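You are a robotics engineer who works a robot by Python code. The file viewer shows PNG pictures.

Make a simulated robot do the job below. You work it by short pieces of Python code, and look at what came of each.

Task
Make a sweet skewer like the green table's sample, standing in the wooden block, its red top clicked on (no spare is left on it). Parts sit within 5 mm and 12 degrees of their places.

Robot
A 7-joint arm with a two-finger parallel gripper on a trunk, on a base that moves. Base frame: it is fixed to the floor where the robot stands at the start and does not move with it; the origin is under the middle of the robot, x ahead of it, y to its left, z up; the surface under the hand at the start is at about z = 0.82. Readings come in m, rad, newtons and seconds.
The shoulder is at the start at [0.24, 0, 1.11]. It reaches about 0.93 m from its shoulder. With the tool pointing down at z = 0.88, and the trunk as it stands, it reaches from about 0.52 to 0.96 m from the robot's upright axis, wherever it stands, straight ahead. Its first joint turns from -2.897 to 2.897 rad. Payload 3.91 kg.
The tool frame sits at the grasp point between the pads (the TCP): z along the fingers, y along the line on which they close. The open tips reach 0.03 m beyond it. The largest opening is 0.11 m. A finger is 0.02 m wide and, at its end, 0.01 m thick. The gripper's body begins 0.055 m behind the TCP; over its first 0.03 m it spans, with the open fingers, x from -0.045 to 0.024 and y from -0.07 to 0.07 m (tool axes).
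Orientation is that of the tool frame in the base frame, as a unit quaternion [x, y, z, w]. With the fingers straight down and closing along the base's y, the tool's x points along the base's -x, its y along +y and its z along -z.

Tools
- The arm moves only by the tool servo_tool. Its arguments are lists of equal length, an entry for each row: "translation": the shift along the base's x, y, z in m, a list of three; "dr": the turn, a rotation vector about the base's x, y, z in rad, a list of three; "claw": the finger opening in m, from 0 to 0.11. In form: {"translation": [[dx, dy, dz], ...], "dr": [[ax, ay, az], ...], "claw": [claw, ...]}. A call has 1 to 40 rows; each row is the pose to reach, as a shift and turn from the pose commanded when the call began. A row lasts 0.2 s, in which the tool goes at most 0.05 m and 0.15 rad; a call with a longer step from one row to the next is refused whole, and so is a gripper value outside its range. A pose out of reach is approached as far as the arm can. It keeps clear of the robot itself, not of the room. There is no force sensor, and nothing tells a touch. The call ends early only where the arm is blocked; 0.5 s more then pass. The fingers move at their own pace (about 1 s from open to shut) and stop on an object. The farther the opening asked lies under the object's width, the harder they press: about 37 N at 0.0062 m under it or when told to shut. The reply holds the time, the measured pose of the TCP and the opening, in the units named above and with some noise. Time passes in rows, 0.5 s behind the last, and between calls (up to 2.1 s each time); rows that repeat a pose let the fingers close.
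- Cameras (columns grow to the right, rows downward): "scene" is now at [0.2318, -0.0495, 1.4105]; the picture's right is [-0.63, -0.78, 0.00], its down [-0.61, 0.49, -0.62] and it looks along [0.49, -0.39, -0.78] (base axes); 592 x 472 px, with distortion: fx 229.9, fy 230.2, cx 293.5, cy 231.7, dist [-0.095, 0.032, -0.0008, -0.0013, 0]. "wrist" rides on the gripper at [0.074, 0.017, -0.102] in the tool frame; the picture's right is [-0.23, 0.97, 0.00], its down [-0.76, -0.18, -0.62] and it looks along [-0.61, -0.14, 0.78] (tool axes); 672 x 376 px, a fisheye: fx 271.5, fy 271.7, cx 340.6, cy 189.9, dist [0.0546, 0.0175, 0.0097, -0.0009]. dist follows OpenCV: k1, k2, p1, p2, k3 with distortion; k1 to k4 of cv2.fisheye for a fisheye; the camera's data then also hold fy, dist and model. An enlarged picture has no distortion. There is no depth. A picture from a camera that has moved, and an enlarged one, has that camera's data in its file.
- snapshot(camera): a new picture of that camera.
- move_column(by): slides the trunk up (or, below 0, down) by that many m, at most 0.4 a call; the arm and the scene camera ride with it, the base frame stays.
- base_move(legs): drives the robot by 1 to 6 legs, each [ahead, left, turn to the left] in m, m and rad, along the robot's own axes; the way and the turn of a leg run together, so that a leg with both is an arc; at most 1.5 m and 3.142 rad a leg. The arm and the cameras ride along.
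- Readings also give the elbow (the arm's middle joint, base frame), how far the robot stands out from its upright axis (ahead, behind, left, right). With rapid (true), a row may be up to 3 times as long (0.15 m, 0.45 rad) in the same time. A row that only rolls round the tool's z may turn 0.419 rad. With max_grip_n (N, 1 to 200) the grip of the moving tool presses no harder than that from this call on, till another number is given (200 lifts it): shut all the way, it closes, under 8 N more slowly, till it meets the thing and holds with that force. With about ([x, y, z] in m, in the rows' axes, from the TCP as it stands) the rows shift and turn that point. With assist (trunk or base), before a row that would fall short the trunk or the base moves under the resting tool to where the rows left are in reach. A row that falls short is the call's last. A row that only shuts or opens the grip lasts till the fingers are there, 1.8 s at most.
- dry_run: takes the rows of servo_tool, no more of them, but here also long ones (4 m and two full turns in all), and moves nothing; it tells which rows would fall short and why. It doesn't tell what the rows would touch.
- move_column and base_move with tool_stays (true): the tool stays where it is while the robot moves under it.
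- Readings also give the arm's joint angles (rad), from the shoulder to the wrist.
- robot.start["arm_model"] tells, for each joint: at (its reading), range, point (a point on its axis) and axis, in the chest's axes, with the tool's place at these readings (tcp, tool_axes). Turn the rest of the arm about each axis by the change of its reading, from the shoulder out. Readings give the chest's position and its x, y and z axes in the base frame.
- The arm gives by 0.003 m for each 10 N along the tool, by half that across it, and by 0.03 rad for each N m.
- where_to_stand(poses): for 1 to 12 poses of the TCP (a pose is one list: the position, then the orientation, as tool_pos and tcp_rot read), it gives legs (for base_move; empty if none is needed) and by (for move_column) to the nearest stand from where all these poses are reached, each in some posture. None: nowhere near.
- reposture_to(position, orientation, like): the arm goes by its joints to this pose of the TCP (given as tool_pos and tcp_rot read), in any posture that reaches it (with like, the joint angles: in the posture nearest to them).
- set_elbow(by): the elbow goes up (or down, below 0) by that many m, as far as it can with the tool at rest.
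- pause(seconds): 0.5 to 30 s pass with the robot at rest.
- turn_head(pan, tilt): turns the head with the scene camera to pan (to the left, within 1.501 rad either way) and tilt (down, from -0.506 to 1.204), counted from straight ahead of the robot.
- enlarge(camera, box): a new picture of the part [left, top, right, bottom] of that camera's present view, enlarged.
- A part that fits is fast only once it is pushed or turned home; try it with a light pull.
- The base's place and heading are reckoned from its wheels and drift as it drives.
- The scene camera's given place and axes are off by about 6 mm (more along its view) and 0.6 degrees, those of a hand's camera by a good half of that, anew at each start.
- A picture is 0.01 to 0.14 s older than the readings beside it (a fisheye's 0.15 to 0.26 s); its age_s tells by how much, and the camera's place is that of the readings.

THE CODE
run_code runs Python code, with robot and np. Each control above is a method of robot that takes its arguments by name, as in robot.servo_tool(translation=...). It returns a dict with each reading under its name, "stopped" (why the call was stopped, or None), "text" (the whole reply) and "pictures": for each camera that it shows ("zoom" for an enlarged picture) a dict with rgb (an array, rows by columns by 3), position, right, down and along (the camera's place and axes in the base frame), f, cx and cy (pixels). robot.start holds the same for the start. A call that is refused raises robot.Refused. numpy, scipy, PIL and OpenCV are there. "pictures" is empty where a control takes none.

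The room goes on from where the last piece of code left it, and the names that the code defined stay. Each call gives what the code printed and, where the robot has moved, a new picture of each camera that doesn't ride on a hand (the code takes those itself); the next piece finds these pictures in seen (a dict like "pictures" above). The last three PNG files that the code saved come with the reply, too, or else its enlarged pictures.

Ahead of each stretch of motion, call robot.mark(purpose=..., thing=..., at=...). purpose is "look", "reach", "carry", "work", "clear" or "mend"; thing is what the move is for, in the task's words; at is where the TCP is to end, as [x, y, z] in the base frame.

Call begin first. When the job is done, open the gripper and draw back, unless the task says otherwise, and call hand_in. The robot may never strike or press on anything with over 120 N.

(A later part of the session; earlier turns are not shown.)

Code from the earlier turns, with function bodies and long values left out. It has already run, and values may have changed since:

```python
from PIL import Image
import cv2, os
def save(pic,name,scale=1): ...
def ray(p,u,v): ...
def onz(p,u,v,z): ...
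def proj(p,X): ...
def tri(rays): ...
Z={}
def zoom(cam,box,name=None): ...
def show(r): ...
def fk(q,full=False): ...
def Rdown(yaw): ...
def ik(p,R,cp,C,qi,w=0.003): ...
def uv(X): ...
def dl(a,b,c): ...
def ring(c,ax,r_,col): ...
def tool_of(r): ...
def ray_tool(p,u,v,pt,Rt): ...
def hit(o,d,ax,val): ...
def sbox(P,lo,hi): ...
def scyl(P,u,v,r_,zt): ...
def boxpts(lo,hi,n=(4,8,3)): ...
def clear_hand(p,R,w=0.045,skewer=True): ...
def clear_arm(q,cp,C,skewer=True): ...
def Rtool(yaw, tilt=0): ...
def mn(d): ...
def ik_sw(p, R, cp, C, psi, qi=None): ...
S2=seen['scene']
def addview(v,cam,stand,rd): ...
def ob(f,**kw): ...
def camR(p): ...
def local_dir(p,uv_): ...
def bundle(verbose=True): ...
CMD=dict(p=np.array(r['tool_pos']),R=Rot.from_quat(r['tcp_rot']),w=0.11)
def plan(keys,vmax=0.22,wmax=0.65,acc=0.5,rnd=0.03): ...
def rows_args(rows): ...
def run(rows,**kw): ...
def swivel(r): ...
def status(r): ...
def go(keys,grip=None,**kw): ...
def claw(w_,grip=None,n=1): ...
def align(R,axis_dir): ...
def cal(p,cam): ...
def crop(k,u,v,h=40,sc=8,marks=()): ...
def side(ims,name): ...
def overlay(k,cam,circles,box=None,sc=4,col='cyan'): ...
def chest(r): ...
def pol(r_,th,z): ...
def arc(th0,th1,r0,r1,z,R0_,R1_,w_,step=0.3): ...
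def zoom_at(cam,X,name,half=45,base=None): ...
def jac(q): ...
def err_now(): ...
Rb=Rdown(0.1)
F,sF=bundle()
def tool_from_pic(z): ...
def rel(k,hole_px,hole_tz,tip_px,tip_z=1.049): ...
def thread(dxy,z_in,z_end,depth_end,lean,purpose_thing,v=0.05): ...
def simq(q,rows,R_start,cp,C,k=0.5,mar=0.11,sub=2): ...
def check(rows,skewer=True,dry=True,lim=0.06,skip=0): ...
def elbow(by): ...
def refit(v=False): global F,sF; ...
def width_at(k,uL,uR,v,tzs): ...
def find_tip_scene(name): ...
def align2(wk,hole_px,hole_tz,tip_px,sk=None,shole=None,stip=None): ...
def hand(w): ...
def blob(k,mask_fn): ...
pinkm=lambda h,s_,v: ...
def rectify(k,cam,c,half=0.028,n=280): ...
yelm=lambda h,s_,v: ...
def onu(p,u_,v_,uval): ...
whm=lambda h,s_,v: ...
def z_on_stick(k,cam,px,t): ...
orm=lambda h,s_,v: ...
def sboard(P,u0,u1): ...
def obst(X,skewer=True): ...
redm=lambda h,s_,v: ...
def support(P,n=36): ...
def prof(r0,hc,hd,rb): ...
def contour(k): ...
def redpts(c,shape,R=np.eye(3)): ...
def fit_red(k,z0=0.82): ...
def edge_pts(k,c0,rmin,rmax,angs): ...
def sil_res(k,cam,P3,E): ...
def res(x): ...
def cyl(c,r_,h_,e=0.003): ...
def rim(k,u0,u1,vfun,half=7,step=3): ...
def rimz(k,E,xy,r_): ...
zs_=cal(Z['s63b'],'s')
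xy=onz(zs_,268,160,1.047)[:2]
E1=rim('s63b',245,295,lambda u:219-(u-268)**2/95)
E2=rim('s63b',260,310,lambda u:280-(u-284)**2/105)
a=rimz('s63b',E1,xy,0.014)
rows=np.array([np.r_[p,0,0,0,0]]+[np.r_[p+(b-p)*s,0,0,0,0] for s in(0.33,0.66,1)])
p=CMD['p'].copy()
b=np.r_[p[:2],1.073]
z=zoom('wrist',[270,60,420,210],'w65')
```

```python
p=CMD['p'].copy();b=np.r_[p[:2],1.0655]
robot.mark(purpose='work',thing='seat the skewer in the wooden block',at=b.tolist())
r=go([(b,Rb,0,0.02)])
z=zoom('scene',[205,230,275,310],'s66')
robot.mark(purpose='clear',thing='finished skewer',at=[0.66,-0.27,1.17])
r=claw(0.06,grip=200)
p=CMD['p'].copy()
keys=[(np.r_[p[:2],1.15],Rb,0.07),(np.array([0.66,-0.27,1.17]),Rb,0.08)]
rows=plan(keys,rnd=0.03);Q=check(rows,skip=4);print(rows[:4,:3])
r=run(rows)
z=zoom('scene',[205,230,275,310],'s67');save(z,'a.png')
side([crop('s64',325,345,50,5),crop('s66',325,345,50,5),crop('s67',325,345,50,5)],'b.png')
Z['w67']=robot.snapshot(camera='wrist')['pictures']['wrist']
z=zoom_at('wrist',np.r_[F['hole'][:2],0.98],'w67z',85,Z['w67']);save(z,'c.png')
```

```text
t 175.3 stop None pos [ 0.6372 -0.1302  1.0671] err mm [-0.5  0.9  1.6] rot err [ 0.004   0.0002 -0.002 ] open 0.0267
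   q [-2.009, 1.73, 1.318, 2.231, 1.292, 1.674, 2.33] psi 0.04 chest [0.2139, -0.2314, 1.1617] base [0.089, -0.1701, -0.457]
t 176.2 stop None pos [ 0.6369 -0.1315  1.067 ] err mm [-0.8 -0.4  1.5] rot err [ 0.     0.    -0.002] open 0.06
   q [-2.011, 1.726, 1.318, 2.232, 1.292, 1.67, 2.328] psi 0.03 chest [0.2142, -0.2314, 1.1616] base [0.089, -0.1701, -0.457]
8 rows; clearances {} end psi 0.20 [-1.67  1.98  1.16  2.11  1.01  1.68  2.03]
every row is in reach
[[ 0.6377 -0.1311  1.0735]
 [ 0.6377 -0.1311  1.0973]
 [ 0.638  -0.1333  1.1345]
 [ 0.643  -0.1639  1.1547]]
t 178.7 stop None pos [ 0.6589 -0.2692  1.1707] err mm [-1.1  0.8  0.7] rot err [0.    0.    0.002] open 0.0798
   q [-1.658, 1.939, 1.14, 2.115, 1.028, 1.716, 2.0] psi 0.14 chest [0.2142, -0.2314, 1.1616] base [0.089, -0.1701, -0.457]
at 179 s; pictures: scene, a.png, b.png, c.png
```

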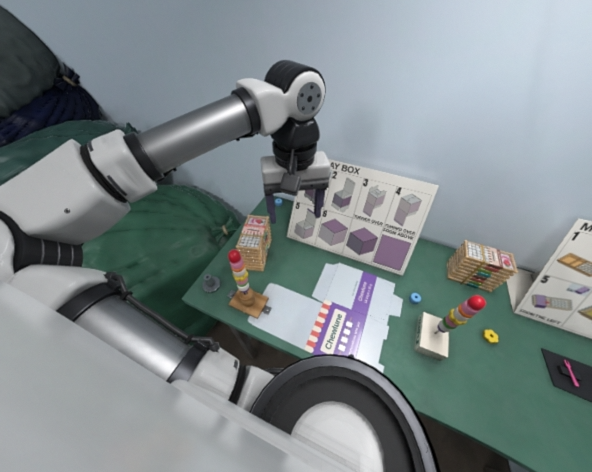

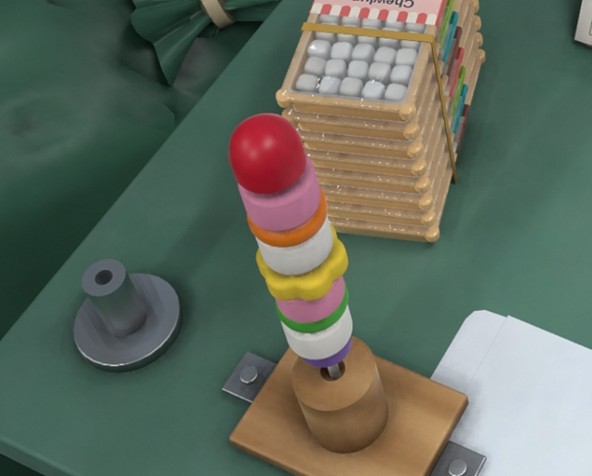

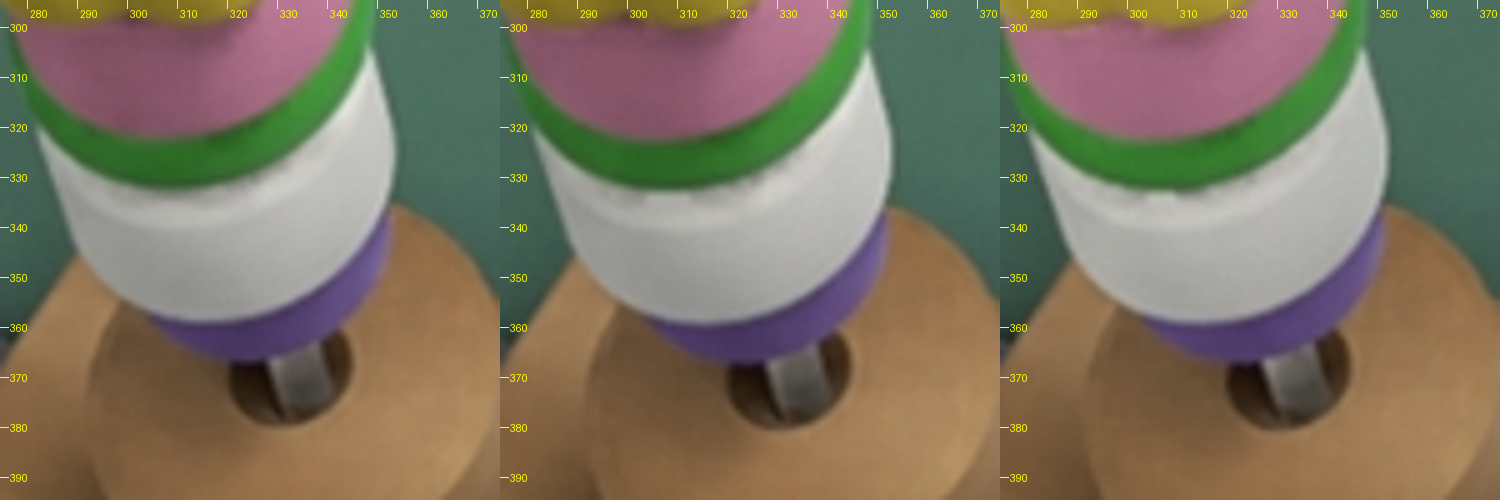

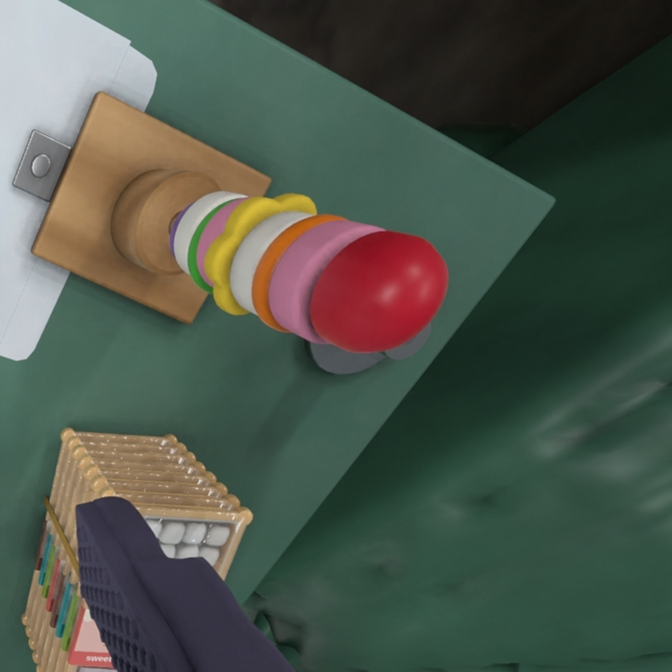

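```python
X,e=tri([ray(cal(Z['w67z'],'w'),380,291),ray(cal(Z['s67'],'s'),268,153)]);print('top',X,e,'lean deg',np.degrees(np.arctan(np.linalg.norm(X[:2]-F['hole'][:2])/(X[2]-F['hole'][2]))))
a=zoom('scene',[205,235,275,315]);b=zoom('scene',[415,280,495,360])
side([Image.fromarray(a['rgb']),Image.fromarray(b['rgb'])],'a.png')
Sn=seen['scene']
side([Image.fromarray(S2['rgb']).crop((170,140,592,460)).resize((844,640),Image.LANCZOS),Image.fromarray(Sn['rgb']).crop((170,140,592,460)).resize((844,640),Image.LANCZOS)],'b.png')
```

```text
top [ 0.6355 -0.131   1.0504] [0.0002487025593849225, 0.0002487025593847972] lean deg 1.2533345612794269
at 179 s; pictures: a.png, b.png
```

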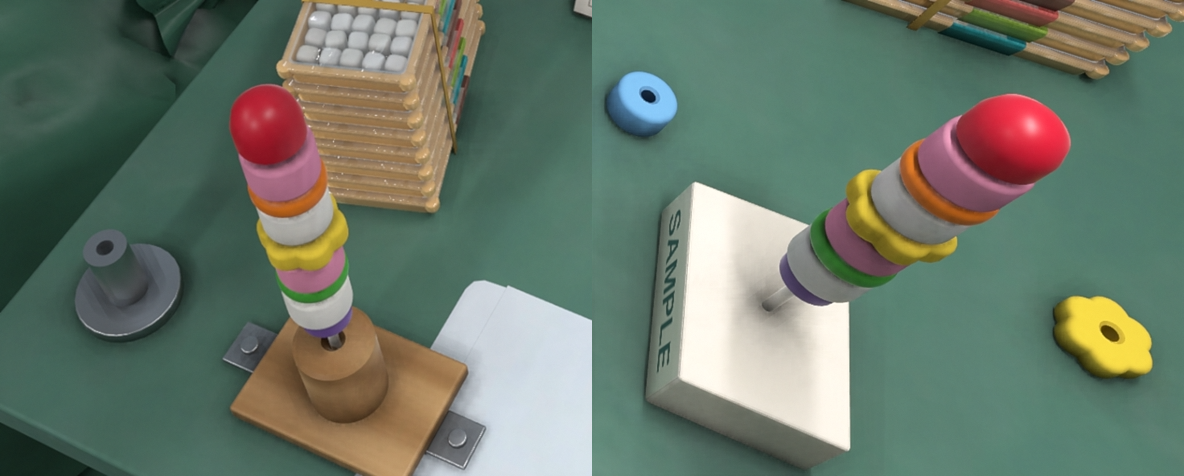

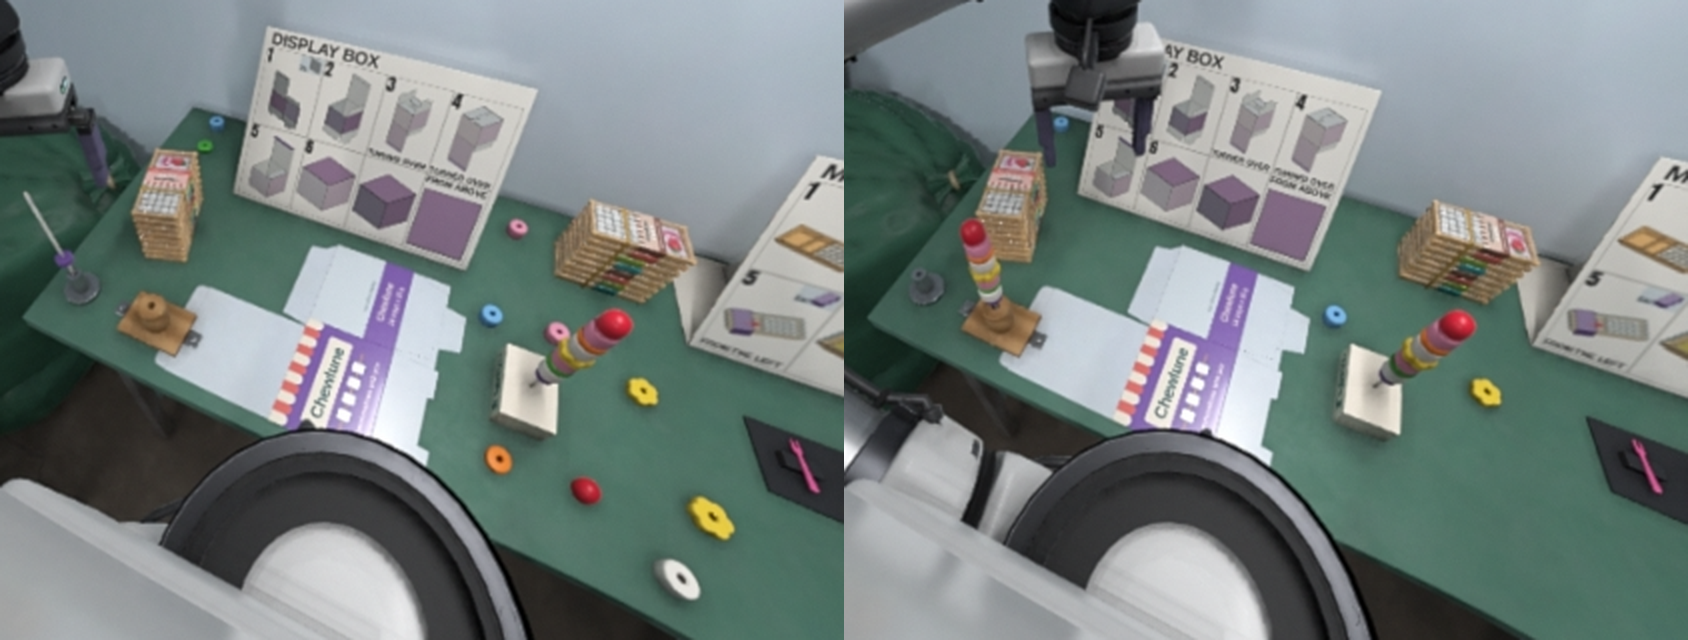

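Request:
hand_in()

```text
Handed in.
```

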